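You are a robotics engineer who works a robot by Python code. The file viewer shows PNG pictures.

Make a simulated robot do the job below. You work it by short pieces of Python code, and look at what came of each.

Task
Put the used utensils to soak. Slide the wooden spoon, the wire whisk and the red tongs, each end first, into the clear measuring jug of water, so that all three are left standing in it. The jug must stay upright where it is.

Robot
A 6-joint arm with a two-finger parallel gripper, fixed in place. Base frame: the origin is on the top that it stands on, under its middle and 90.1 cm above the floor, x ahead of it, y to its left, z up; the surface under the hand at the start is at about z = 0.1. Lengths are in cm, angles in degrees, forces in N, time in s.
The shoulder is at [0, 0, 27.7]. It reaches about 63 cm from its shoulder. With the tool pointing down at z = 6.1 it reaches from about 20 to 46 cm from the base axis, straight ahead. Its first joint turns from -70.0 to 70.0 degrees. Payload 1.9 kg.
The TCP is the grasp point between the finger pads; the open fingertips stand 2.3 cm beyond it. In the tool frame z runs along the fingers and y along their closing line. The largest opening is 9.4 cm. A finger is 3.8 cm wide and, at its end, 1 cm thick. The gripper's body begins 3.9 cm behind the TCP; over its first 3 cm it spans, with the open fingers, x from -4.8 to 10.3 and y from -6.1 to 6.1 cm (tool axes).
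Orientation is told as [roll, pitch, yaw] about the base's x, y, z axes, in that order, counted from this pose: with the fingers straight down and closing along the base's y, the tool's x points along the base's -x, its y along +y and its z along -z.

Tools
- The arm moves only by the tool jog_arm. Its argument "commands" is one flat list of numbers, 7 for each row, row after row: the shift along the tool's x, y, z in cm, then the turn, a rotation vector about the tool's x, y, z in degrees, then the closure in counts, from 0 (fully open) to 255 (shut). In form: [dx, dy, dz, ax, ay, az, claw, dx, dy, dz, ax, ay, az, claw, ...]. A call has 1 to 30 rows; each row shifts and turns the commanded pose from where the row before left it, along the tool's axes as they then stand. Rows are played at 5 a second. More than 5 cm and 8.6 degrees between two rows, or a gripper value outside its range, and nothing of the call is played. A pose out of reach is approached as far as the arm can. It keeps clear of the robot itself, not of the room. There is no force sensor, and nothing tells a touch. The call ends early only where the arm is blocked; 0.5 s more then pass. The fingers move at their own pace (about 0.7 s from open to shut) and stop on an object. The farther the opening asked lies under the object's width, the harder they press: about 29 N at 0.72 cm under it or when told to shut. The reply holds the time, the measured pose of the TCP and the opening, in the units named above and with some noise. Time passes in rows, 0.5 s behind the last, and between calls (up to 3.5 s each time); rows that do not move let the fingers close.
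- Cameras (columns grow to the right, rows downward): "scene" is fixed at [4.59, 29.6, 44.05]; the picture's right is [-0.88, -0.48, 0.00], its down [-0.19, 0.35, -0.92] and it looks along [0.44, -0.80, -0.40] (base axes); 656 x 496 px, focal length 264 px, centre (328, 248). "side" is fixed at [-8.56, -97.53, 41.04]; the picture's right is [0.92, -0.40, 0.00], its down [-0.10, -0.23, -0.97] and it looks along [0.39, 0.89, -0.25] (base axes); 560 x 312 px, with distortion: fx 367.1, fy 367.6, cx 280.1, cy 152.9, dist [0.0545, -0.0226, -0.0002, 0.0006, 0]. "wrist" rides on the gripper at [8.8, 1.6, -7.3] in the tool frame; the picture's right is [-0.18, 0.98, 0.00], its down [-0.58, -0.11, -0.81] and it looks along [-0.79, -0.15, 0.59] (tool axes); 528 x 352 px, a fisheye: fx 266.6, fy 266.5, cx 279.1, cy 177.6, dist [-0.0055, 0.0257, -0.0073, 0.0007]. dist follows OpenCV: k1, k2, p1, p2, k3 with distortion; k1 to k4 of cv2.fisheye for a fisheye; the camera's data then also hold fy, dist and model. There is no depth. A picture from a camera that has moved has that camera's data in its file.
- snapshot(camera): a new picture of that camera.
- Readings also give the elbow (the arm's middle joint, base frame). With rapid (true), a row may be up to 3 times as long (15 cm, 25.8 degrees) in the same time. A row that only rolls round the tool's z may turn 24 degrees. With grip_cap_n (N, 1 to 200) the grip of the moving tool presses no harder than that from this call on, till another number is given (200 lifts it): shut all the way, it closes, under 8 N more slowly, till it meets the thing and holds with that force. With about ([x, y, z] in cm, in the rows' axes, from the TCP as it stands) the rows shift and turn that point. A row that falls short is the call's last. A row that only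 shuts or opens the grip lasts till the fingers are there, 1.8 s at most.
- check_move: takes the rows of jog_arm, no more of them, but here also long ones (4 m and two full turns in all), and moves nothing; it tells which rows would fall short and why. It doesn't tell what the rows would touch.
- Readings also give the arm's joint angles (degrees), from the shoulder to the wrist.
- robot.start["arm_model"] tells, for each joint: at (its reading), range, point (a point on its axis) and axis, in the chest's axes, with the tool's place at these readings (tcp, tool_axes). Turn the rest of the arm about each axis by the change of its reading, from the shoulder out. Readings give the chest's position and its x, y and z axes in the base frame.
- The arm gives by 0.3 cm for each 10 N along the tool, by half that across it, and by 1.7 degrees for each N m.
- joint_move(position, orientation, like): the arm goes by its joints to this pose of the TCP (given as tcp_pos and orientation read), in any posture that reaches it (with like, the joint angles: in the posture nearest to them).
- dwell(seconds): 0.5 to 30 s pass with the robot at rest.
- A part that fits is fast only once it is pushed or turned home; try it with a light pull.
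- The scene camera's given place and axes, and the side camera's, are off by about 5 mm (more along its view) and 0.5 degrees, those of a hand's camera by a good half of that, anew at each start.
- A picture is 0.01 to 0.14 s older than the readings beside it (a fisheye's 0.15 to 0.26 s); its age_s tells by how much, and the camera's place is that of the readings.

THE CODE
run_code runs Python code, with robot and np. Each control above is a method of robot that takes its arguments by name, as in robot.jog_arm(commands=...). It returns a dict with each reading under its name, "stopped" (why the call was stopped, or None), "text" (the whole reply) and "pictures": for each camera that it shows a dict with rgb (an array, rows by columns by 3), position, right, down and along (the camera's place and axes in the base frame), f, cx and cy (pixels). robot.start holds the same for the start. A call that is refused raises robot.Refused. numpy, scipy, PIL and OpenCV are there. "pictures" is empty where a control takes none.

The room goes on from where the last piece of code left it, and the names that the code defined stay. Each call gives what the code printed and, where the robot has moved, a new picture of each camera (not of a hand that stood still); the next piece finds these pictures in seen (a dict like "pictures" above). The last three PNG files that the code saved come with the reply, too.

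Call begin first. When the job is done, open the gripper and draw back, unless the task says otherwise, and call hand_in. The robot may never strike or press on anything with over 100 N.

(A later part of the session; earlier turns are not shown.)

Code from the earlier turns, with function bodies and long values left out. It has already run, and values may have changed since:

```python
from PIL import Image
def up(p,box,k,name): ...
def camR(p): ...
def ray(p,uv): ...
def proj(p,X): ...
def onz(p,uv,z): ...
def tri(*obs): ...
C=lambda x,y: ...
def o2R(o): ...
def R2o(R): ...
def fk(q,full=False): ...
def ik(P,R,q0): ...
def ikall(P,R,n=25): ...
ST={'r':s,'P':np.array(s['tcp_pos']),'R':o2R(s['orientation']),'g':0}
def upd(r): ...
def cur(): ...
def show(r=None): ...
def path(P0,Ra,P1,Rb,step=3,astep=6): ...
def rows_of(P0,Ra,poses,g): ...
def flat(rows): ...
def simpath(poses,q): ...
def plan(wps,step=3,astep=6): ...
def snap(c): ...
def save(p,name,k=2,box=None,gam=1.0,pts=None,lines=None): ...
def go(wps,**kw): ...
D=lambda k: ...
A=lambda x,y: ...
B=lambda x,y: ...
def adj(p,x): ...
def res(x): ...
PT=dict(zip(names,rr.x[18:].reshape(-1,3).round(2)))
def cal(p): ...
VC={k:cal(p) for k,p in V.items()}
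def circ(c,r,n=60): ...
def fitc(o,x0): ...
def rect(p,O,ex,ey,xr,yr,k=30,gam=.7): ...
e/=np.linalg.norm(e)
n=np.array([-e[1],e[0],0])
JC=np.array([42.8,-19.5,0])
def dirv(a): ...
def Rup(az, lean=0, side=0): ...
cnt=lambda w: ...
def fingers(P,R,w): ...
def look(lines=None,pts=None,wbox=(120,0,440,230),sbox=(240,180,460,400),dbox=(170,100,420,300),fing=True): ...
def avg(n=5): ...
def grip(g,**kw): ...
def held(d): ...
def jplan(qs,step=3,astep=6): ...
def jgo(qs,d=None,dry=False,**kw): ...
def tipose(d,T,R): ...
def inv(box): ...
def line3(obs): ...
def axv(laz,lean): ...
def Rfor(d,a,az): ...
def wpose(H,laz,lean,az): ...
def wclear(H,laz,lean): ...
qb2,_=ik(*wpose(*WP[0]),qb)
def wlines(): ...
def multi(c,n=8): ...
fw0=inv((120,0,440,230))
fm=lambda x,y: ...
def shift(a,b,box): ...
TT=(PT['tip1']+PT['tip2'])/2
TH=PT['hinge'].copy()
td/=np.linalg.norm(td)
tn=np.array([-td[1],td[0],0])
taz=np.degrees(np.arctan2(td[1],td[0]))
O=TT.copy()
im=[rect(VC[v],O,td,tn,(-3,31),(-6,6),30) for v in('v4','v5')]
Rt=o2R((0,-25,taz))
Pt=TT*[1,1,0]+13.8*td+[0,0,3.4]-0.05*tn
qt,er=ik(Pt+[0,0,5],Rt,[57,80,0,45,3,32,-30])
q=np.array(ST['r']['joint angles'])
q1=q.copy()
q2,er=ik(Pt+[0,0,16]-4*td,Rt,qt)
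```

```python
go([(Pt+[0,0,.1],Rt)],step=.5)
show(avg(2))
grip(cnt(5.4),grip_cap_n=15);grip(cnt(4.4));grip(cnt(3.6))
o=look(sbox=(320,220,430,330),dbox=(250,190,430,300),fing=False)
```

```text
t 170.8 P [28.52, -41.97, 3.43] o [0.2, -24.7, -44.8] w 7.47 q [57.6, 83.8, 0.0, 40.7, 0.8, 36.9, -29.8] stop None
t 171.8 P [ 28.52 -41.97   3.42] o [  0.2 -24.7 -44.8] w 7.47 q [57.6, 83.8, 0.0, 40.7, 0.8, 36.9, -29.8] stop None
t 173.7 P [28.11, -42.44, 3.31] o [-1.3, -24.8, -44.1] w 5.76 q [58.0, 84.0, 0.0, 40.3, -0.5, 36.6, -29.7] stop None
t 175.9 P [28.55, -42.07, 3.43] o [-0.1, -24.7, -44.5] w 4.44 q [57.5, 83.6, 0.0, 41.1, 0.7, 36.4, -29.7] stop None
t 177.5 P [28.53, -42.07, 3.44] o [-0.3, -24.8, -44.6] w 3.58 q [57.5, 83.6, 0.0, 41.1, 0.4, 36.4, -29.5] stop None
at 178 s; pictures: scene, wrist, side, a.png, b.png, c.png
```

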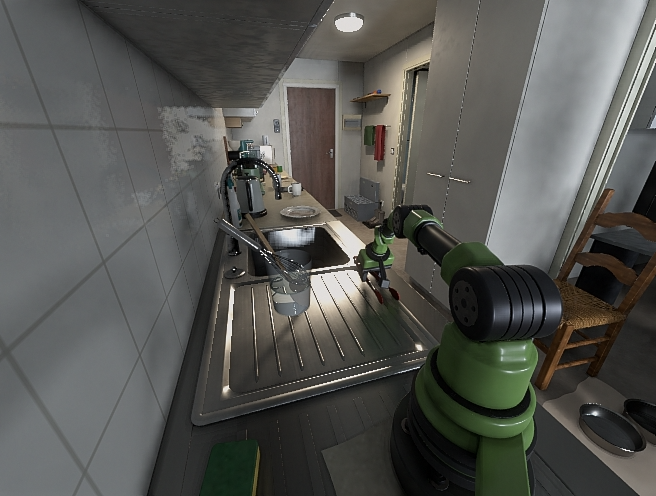

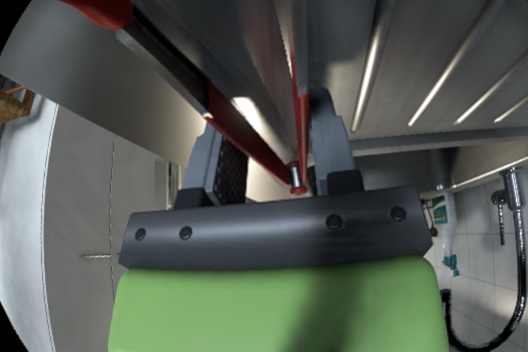

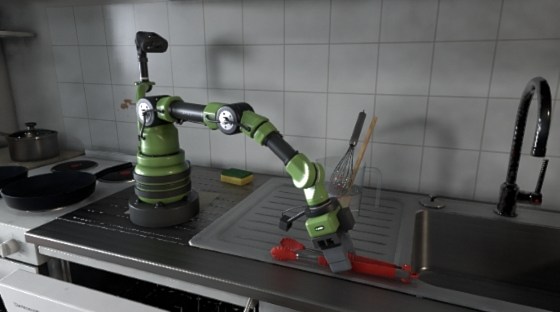

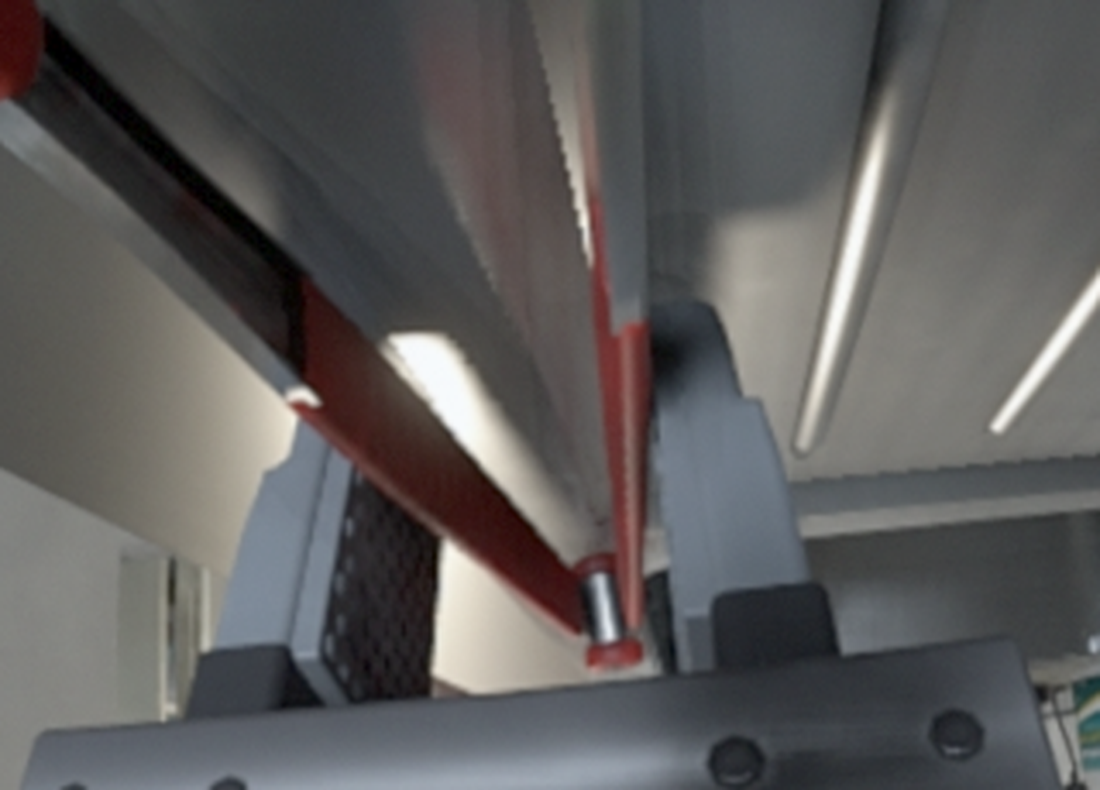

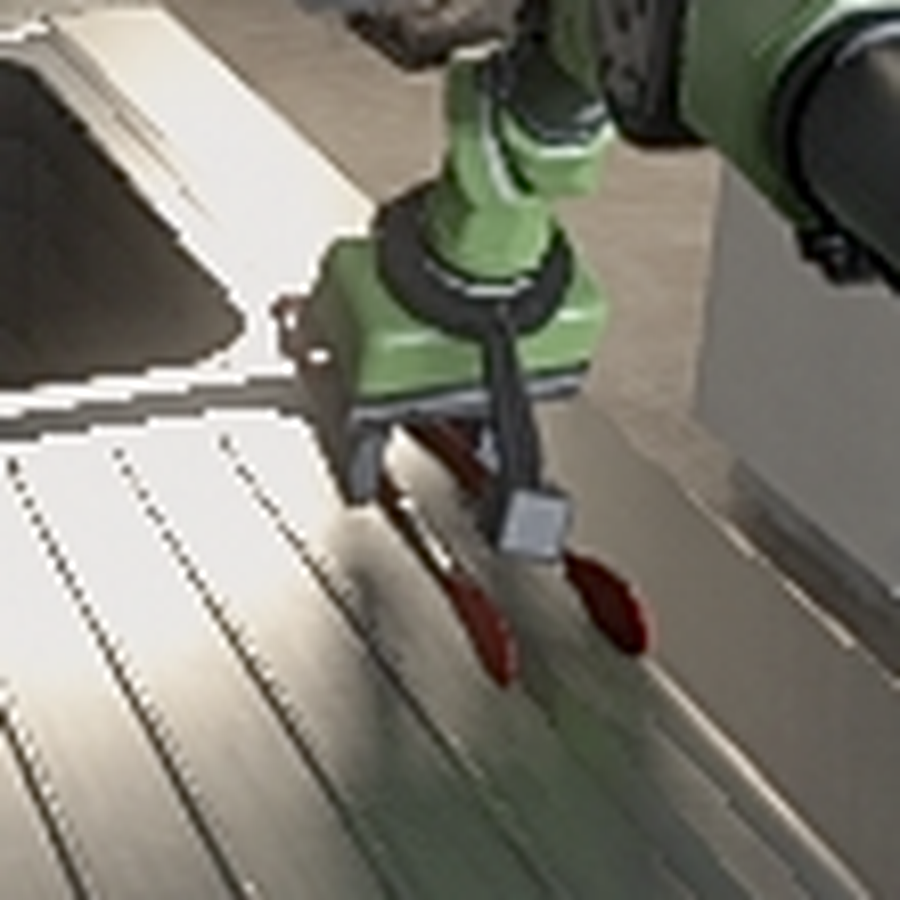

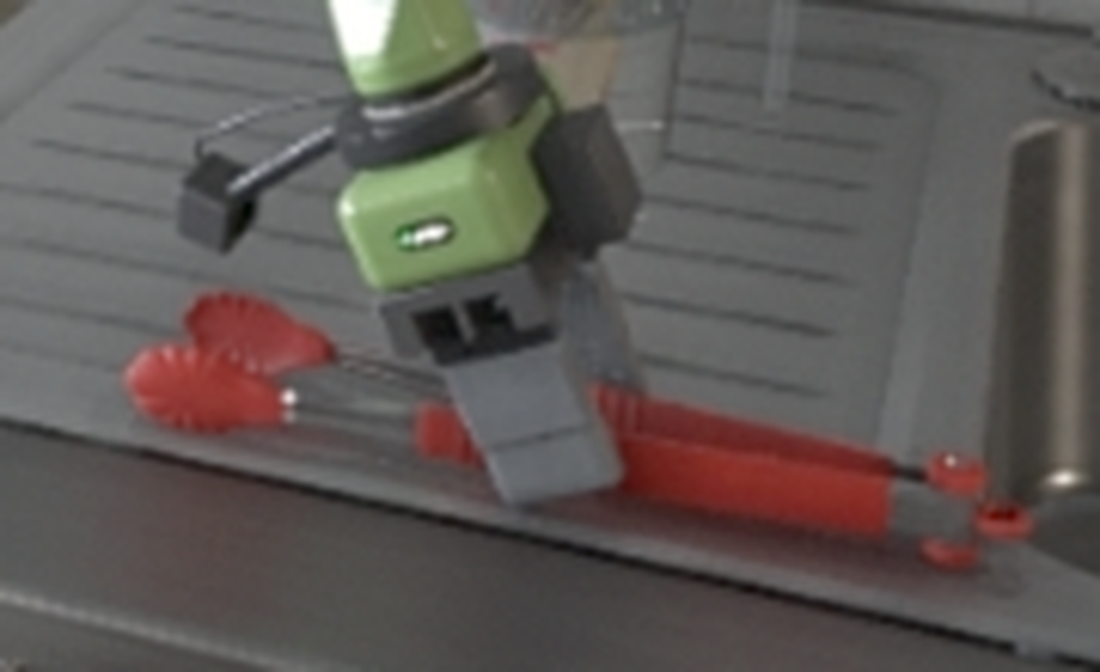

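```python
grip(cnt(2.6),grip_cap_n=26);grip(255)
avg(2);Pg,Rg=cur()
TG=dict(tip=Rg.T@(TT*[1,1,0]+[0,0,1.8]-Pg),end=Rg.T@(TH-Pg));print(TG)
go([(Pg+[0,0,3.5]-1*td,Rg)],step=.7)
show(avg(2))
o=look(lines=[held(TG)],sbox=(320,220,430,330),dbox=(250,190,430,300),fing=False)
```

```text
t 179.2 P [28.53, -42.08, 3.45] o [-0.3, -24.8, -44.6] w 2.61 q [57.5, 83.5, 0.0, 41.2, 0.5, 36.3, -29.4] stop None
t 180.6 P [28.53, -42.08, 3.44] o [-0.3, -24.8, -44.6] w 1.15 q [57.5, 83.5, 0.0, 41.2, 0.6, 36.3, -29.5] stop None
{'tip': array([13.18093214,  0.17260415, -4.29803276]), 'end': array([-10.5026053 ,   0.15338048,   6.45022917])}
t 183.4 P [27.84, -41.35, 6.91] o [-0.3, -24.9, -44.6] w 1.15 q [57.7, 73.7, 0.0, 53.9, 2.5, 33.0, -29.9] stop None
t 184.4 P [ 27.84 -41.35   6.92] o [ -0.3 -24.9 -44.6] w 1.15 q [57.7, 73.7, 0.0, 53.9, 2.5, 32.9, -29.9] stop None
at 185 s; pictures: scene, wrist, side, a.png, b.png, c.png
```

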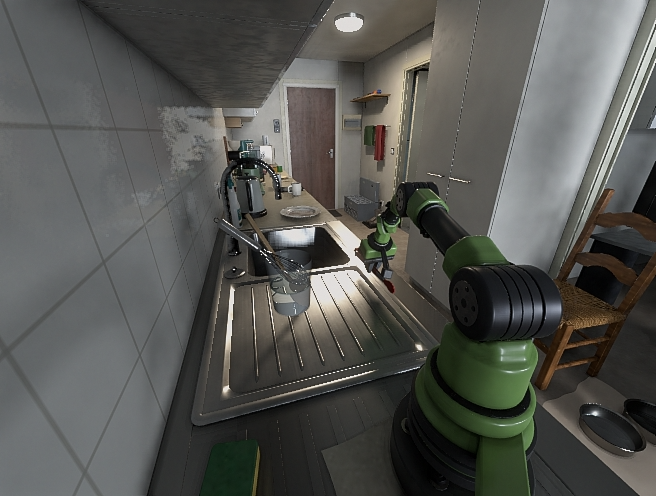

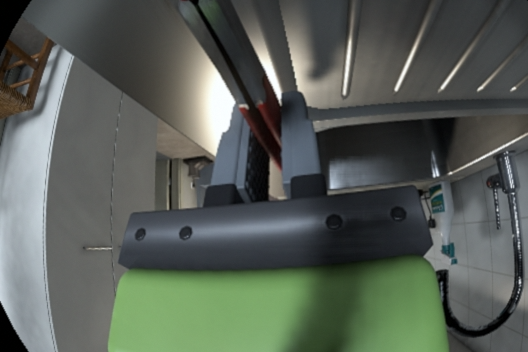

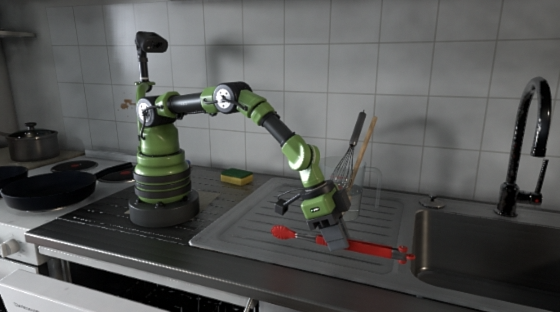

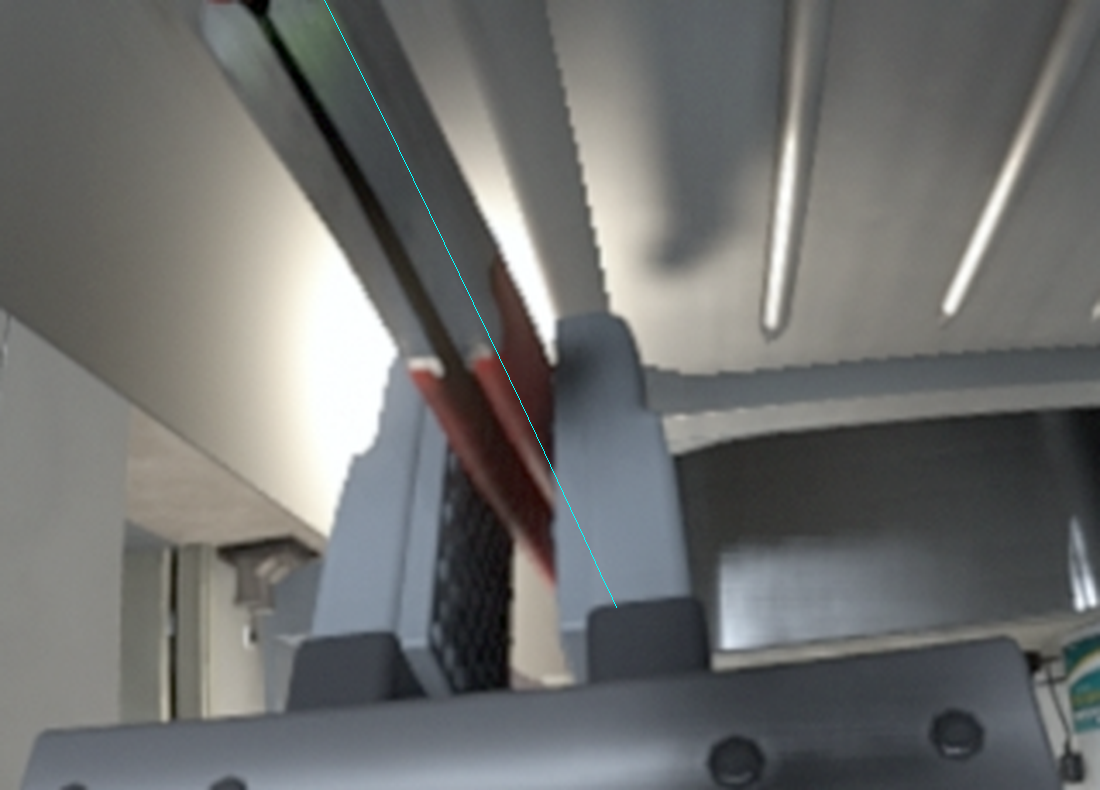

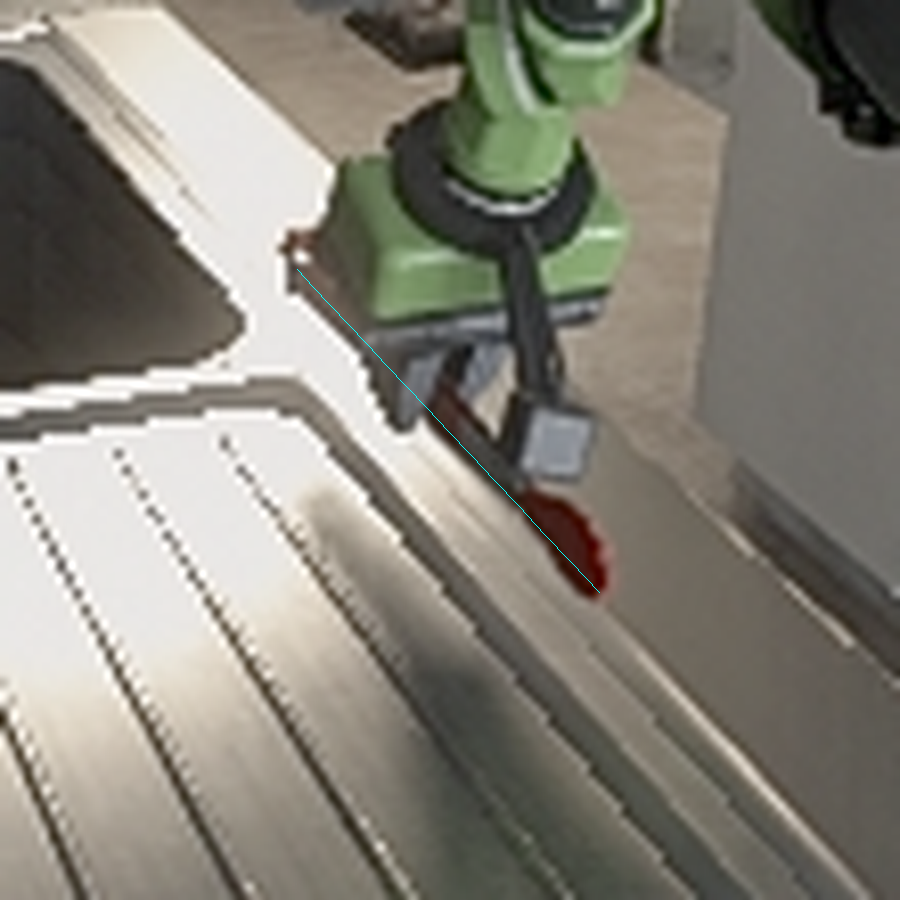

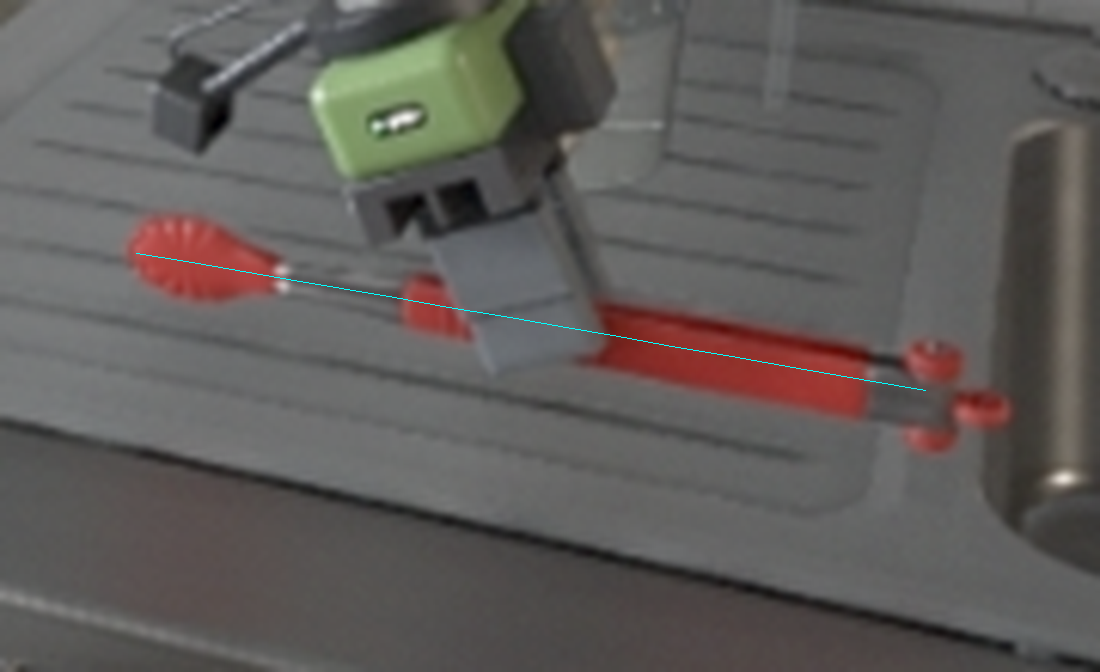

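```python
Pp=PT['send']*[1,1,0]+15.7*e-4*n;Rp=o2R((0,-25,44.7-180))
W=[(np.array([24,-35,8.5]),o2R((0,-25,-62))),(np.array([21,-27,8.5]),o2R((0,-25,-95))),(Pp+[0,0,8],Rp),(Pp+[0,0,4.6],Rp)]
go(W,step=1.5,astep=4,dry=True)
go(W,step=1.5,astep=4)
show(avg(2))
o=look(lines=[held(TG)],sbox=(270,250,450,380),dbox=(190,140,370,270),fing=False)
```

```text
rows 29 bad []
[ 57.3  70.1   0.   62.3   3.   26.9 -24.8] 0.0
[55.6 61.5  0.  81.8 -5.1 13.6 -1.2] 0.0
[ 53.1  55.8   0.   95.3 -52.1   7.9  59.3] 0.0
[ 49.4  53.1   0.  103.5 -88.7  12.9 107.1] 0.0
[ 45.5  51.1   0.  109.9 -95.1  19.1 124.9] 0.0
[ 40.5  50.2   0.  113.6 -89.9  24.5 132.7] 0.0
[ 34.   50.5   0.  113.2 -77.   30.  134. ] 0.0
[ 28.1  51.3   0.  111.4 -64.8  35.6 135.3] 0.0
[ 22.9  52.3   0.  108.7 -54.1  41.4 137.3] 0.0
[ 21.4  57.3   0.  106.2 -52.9  40.5 142.5] 0.0
[ 21.4  59.6   0.  105.3 -54.   39.3 144.6] 0.0
every row is in reach
t 191.2 P [23.86, -16.16, 4.68] o [-0.1, -24.6, -134.9] w 1.15 q [21.3, 59.2, 0.0, 105.9, -53.9, 38.7, 144.6] stop None
t 192.2 P [ 23.84 -16.16   4.68] o [-1.000e-01 -2.460e+01 -1.349e+02] w 1.15 q [21.4, 59.2, 0.0, 105.9, -53.9, 38.6, 144.6] stop None
at 193 s; pictures: scene, wrist, side, a.png, b.png, c.png
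```

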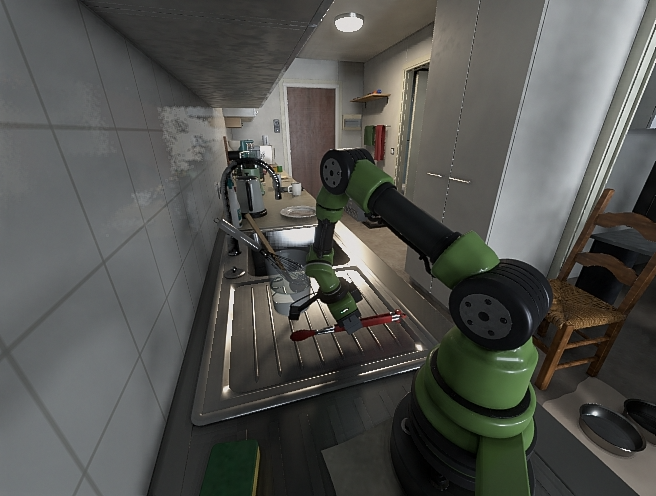

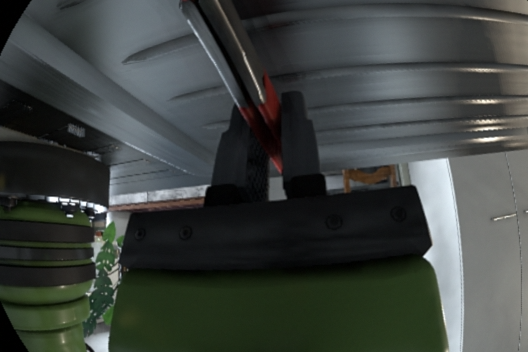

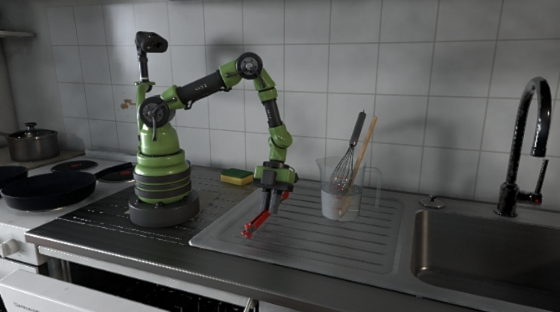

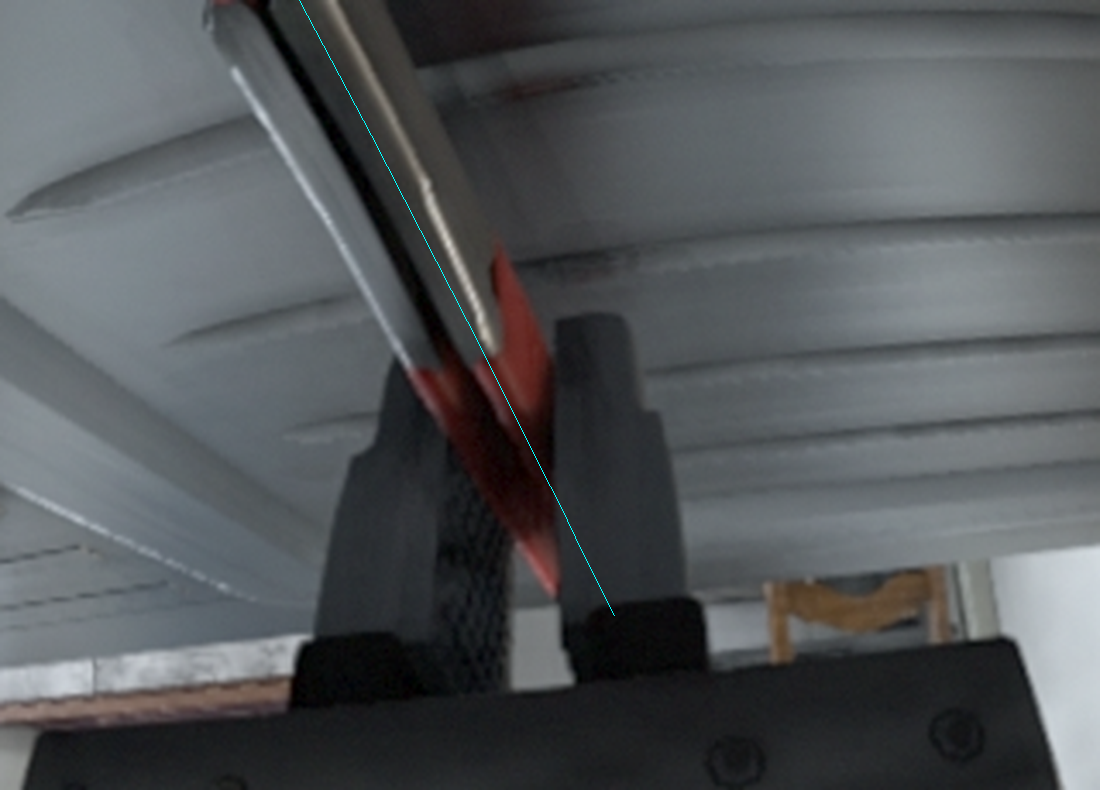

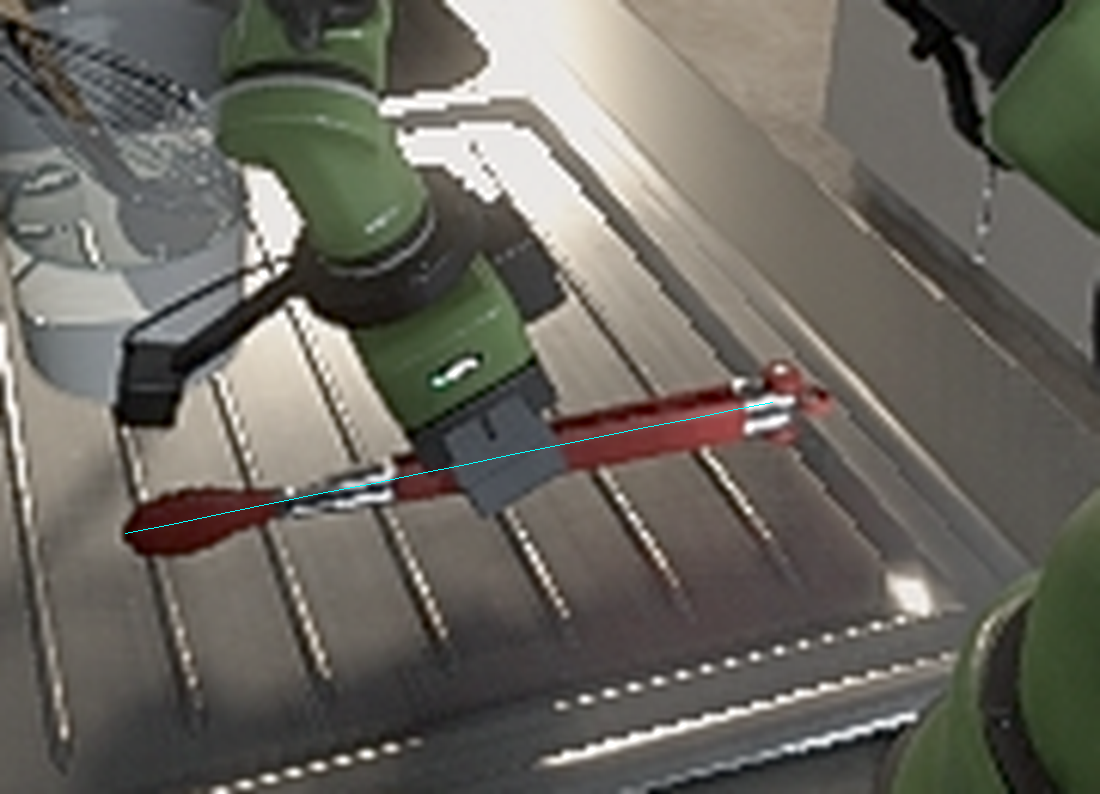

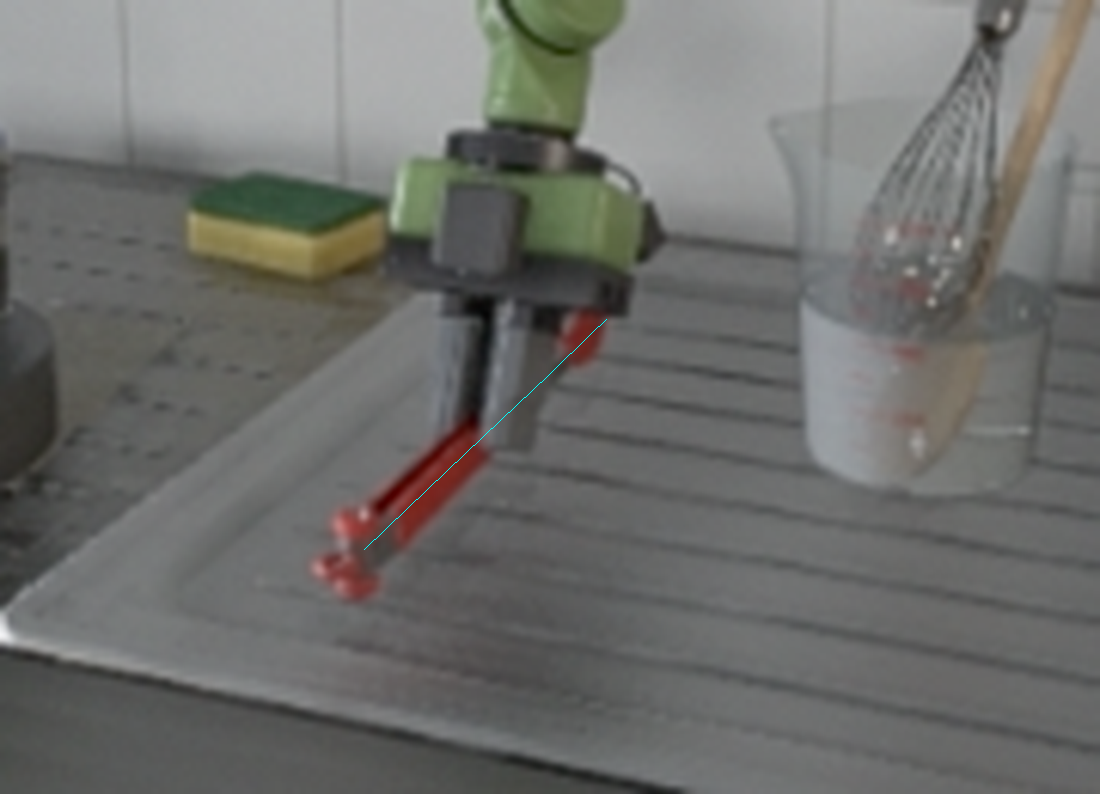

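```python
go([(Pp+[0,0,3.35],Rp)],step=.3)
show(avg(2))
rows=[[0,0,0,0,0,0,cnt(w)] for w in np.arange(1.5,6.6,.4) for _ in range(2)]
upd(robot.jog_arm(commands=flat(rows)));ST['g']=cnt(6.3);show()
grip(cnt(7))
avg(2)
go([(Pp+[0,0,6],Rp),(Pp-3*e+[0,0,12],Rp)],step=1.2)
show(avg(2))
o=look(sbox=(270,250,450,380),dbox=(190,140,370,270),fing=False)
```

```text
t 194.1 P [23.95, -16.43, 3.41] o [-0.2, -25.1, -135.3] w 1.15 q [21.5, 62.1, 0.0, 103.7, -54.6, 38.8, 145.6] stop None
t 195.1 P [ 23.96 -16.43   3.4 ] o [  -0.2  -25.1 -135.3] w 1.15 q [21.5, 62.1, 0.0, 103.7, -54.6, 38.8, 145.7] stop None
t 202.3 P [24.1, -16.39, 3.36] o [-0.3, -25.3, -135.3] w 6.31 q [21.3, 62.2, 0.0, 103.5, -54.6, 39.1, 145.5] stop None
t 203.5 P [24.1, -16.39, 3.36] o [-0.3, -25.3, -135.3] w 7.01 q [21.3, 62.2, 0.0, 103.5, -54.6, 39.1, 145.5] stop None
t 206.9 P [21.61, -18.2, 12.02] o [0.5, -25.0, -135.6] w 7.01 q [26.6, 43.1, 0.0, 113.6, -51.6, 44.8, 132.2] stop None
t 207.9 P [ 21.6  -18.22  12.01] o [   0.5  -25.  -135.6] w 7.01 q [26.7, 43.2, 0.0, 113.6, -51.7, 44.8, 132.2] stop None
at 208 s; pictures: scene, wrist, side, a.png, b.png, c.png
```

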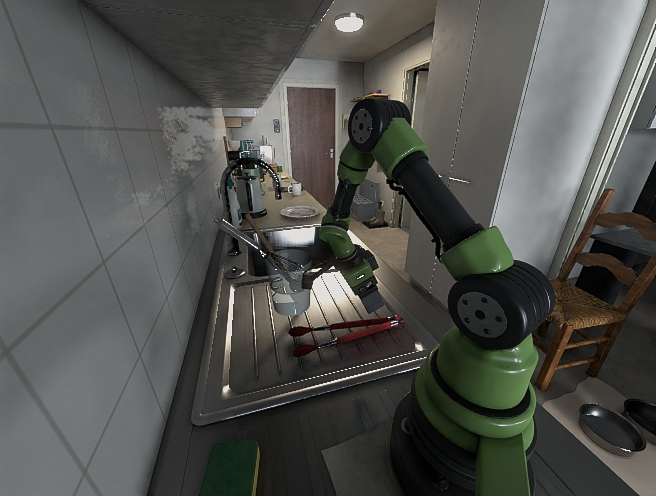

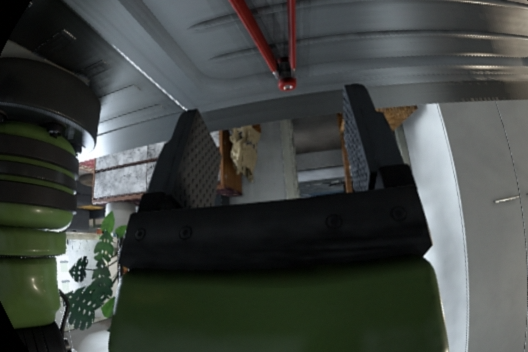

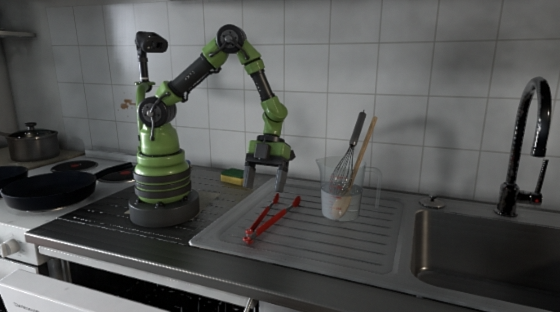

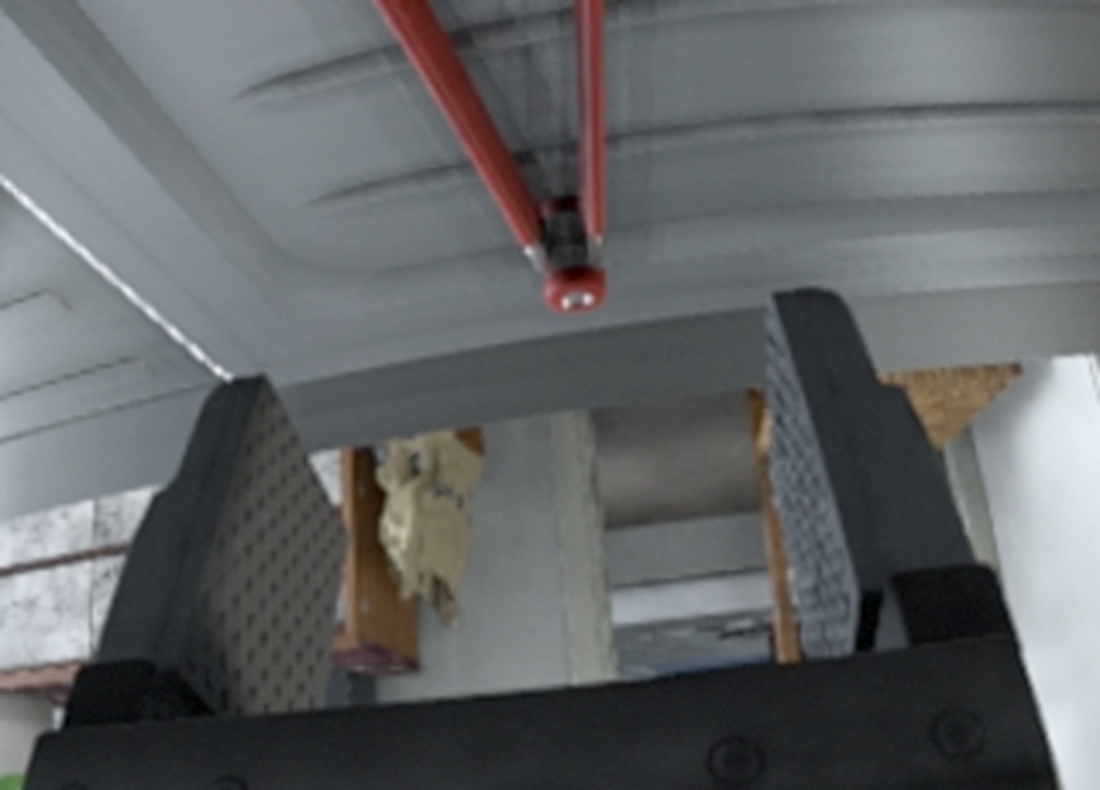

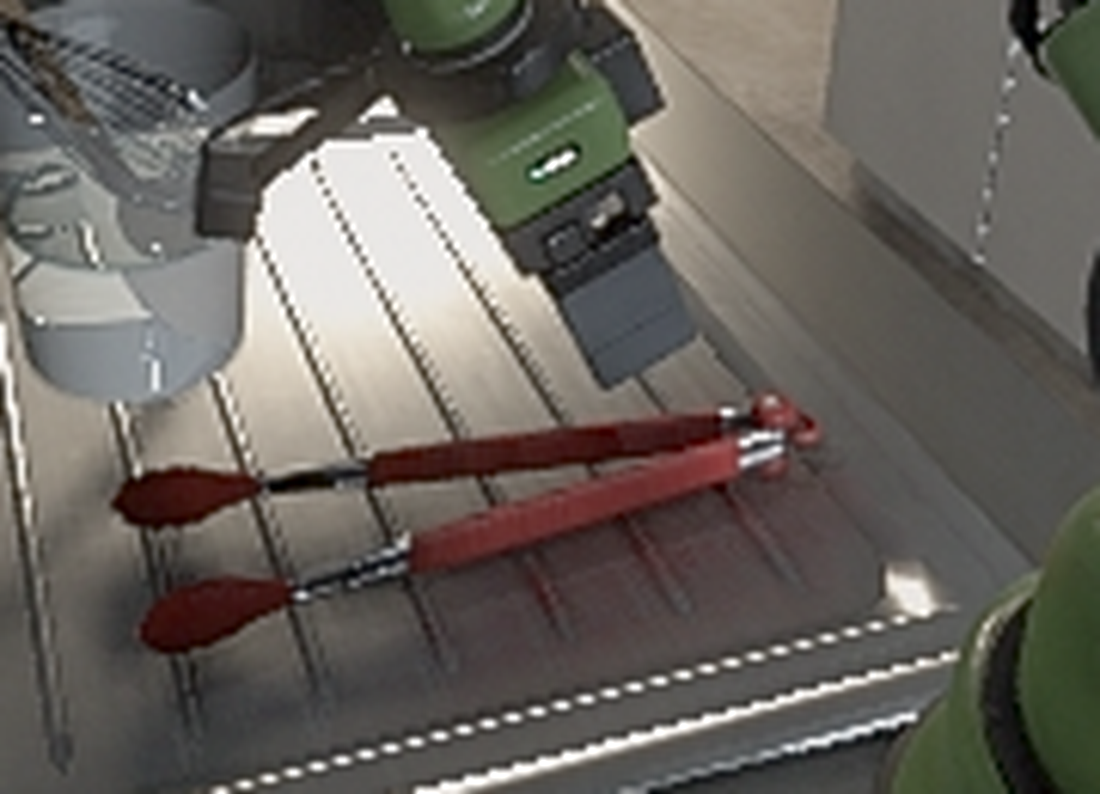

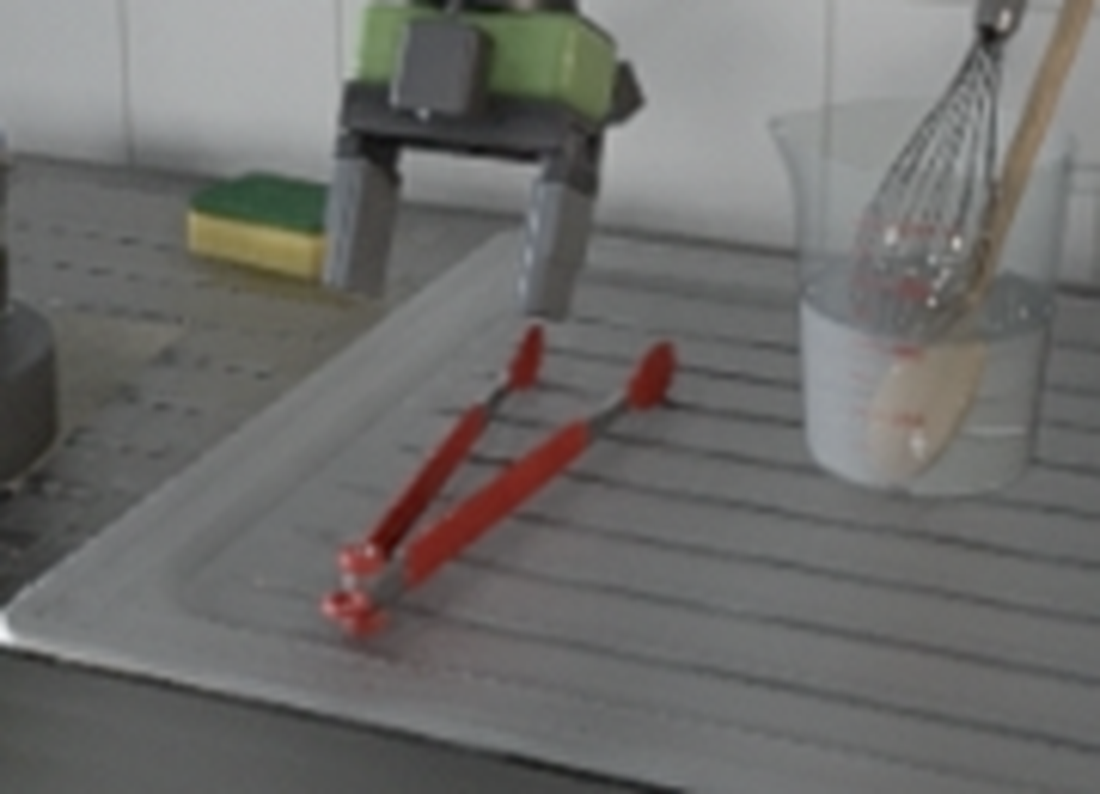

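```python
g1=inv((270,250,450,380));g2=inv((190,140,370,270))
hg=tri((o['scene'],g1(772,408)),(o['side'],g2(360,556)),(o['wrist'],fw0(577,296)));print('hinge top',hg)
ta=tri((o['scene'],g1(113,505)),(o['side'],g2(668,358)));tb=tri((o['scene'],g1(140,630)),(o['side'],g2(537,340)));print(ta,tb)
sa=tri((o['scene'],g1(368,470)),(o['side'],g2(587,435)));sb=tri((o['scene'],g1(412,555)),(o['side'],g2(485,417)));print(sa,sb)
TT2=(ta[0]+tb[0])/2;TH2=hg[0].copy();TH2[2]=1.7
d2=(TT2-TH2)*[1,1,0];print(np.linalg.norm(d2),np.linalg.norm(ta[0]-tb[0]));d2/=np.linalg.norm(d2);az2=np.degrees(np.arctan2(d2[1],d2[0]));print(az2)
for tilt in(0,8,15):
    Rg=o2R((0,-tilt,az2));Pg=TH2*[1,1,0]+5*d2+[0,0,2.9]
    d=dict(tip=Rg.T@(TH2+26*d2-Pg),end=Rg.T@(TH2-Pg));qq=qb2
    for z,lean in((17,3),(10,8),(.7,15),(.7,25)):
        R=Rfor(d,axv(202,lean),22);P,R=tipose(d,JC+2*dirv(22)+[0,0,z],R);qq,er=ik(P,R,qq)
        print(tilt,z,lean,P.round(1),qq,er,'box',(P+R@[-4.8,0,-4.5]-JC).round(1),'wrist',fk(qq,True)[2][4].round(1))
```

```text
hinge top (array([ 15.24, -24.93,   2.88]), [0.02, 0.1, 0.08])
(array([35.94, -8.77,  1.64]), [0.07, 0.07]) (array([31.28, -4.09,  1.66]), [0.15, 0.15])
(array([ 28.62, -15.39,   1.53]), [0.09, 0.09]) (array([ 25.09, -12.05,   1.61]), [0.2, 0.2])
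26.071189079134843 6.604422760544631
45.202018455942216
0 17 3 [ 42.5 -19.6  37.9] [  43.7   41.4    0.    79.8  -49.8  -84.3 -100.1] 0.0 box [-4.2 -1.7 32.9] wrist [ 27.1 -25.9  37. ]
0 10 8 [ 40.8 -20.3  30.6] [  46.1   51.2    0.    87.6  -37.9  -98.6 -111.8] 0.0 box [-5.5 -2.2 25.2] wrist [ 25.5 -26.5  28.3]
0 0.7 15 [ 38.5 -21.2  20.7] [  49.1   71.4    0.    83.3  -27.  -117.9 -116.3] 0.0 box [-7.1 -2.9 14.9] wrist [ 23.6 -27.2  16.4]
0 0.7 25 [ 35.4 -22.5  19.2] [  52.8   79.1    0.    79.7  -14.2 -138.1 -105.9] 0.0 box [-9.3 -3.8 13. ] wrist [ 21.4 -28.2  12.2]
8 17 3 [ 42.5 -19.6  37.9] [ 43.6  39.3   0.   76.9 -61.5 -77.9 -94.4] 0.0 box [-4.8 -1.9 33.5] wrist [ 27.1 -25.8  39.3]
8 10 8 [ 40.8 -20.3  30.6] [  46.3   47.7    0.    87.4  -48.   -89.2 -110.9] 0.0 box [-6.1 -2.5 25.8] wrist [ 25.4 -26.5  30.6]
8 0.7 15 [ 38.5 -21.2  20.7] [  49.8   66.8    0.    86.6  -36.5 -107.1 -120.6] 0.0 box [-7.9 -3.2 15.4] wrist [ 23.2 -27.4  18.6]
8 0.7 25 [ 35.4 -22.5  19.2] [  54.1   74.4    0.    84.2  -26.6 -125.8 -114.5] 0.0 box [-10.1  -4.1  13.3] wrist [ 20.6 -28.5  14.3]
15 17 3 [ 42.5 -19.6  37.9] [ 43.2  38.1   0.   73.2 -72.3 -74.  -87.3] 0.0 box [-5.3 -2.1 34.1] wrist [ 27.4 -25.7  41.4]
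15 10 8 [ 40.8 -20.3  30.6] [  46.1   45.     0.    86.3  -57.2  -81.7 -108.3] 0.0 box [-6.6 -2.7 26.4] wrist [ 25.5 -26.5  32.7]
15 0.7 15 [ 38.5 -21.2  20.7] [  50.    62.9    0.    88.6  -44.2  -97.9 -122.8] 0.0 box [-8.4 -3.4 15.9] wrist [ 23.  -27.5  20.6]
15 0.7 25 [ 35.4 -22.5  19.2] [  54.9   70.2    0.    87.4  -35.6 -115.7 -119.7] 0.0 box [-10.7  -4.3  13.7] wrist [ 20.1 -28.7  16.4]
at 208 s; pictures: none, as the robot has not moved
```

```python
Rg=o2R((0,-5,az2));Pg=TH2*[1,1,0]+4.8*d2+[0,0,2.9]
qh,er=ik(Pg+[0,0,5],Rg,[50,45,0,120,0,15,-100]);print(qh,er,ik(Pg,Rg,qh))
q1,er=ik(np.array([21,-23,14.]),o2R((0,-5,-130)),ST['r']['joint angles']);print(q1,er)
q2,er=ik(np.array([21,-23,14.]),o2R((0,-5,az2)),qh);print(q2,er)
ST['g']=cnt(5.5)
jgo([q1,q2,qh],astep=8);avg(2)
go([(Pg+[0,0,3.3],Rg)],step=.8);show(avg(3))
n2=np.array([-d2[1],d2[0],0])
VL=[np.linspace(TH2+sg*.55*n2+[0,0,1],TT2+sg*3.3*n2+[0,0,1],20) for sg in(1,-1)]
o=look(lines=VL,sbox=(270,250,450,380),dbox=(190,140,370,270))
```

```text
[  52.    47.5    0.   116.3   11.7   20.2 -118.4] 0.0 (array([  52. ,   58.3,    0. ,  113.2,   25.5,   12.1, -128.4]), 0.0)
[ 44.9  38.6   0.  108.6 -19.   38.   83.1] 0.0
[  50.3   39.     0.   107.7   -1.3   39.6 -113.1] 0.0
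t 216.5 P [18.7, -21.42, 8.07] o [0.3, -5.1, 45.2] w 5.54 q [51.9, 47.4, 0.0, 116.1, 11.1, 20.8, -118.1] stop None
t 218.7 P [18.69, -21.52, 6.05] o [-0.2, -4.9, 45.4] w 5.54 q [52.0, 51.3, 0.0, 115.5, 15.8, 16.7, -121.0] stop None
t 220.2 P [ 18.69 -21.53   6.01] o [-0.2 -4.9 45.4] w 5.54 q [52.1, 51.4, 0.0, 115.4, 15.9, 16.6, -121.1] stop None
at 221 s; pictures: scene, wrist, side, a.png, b.png, c.png
```

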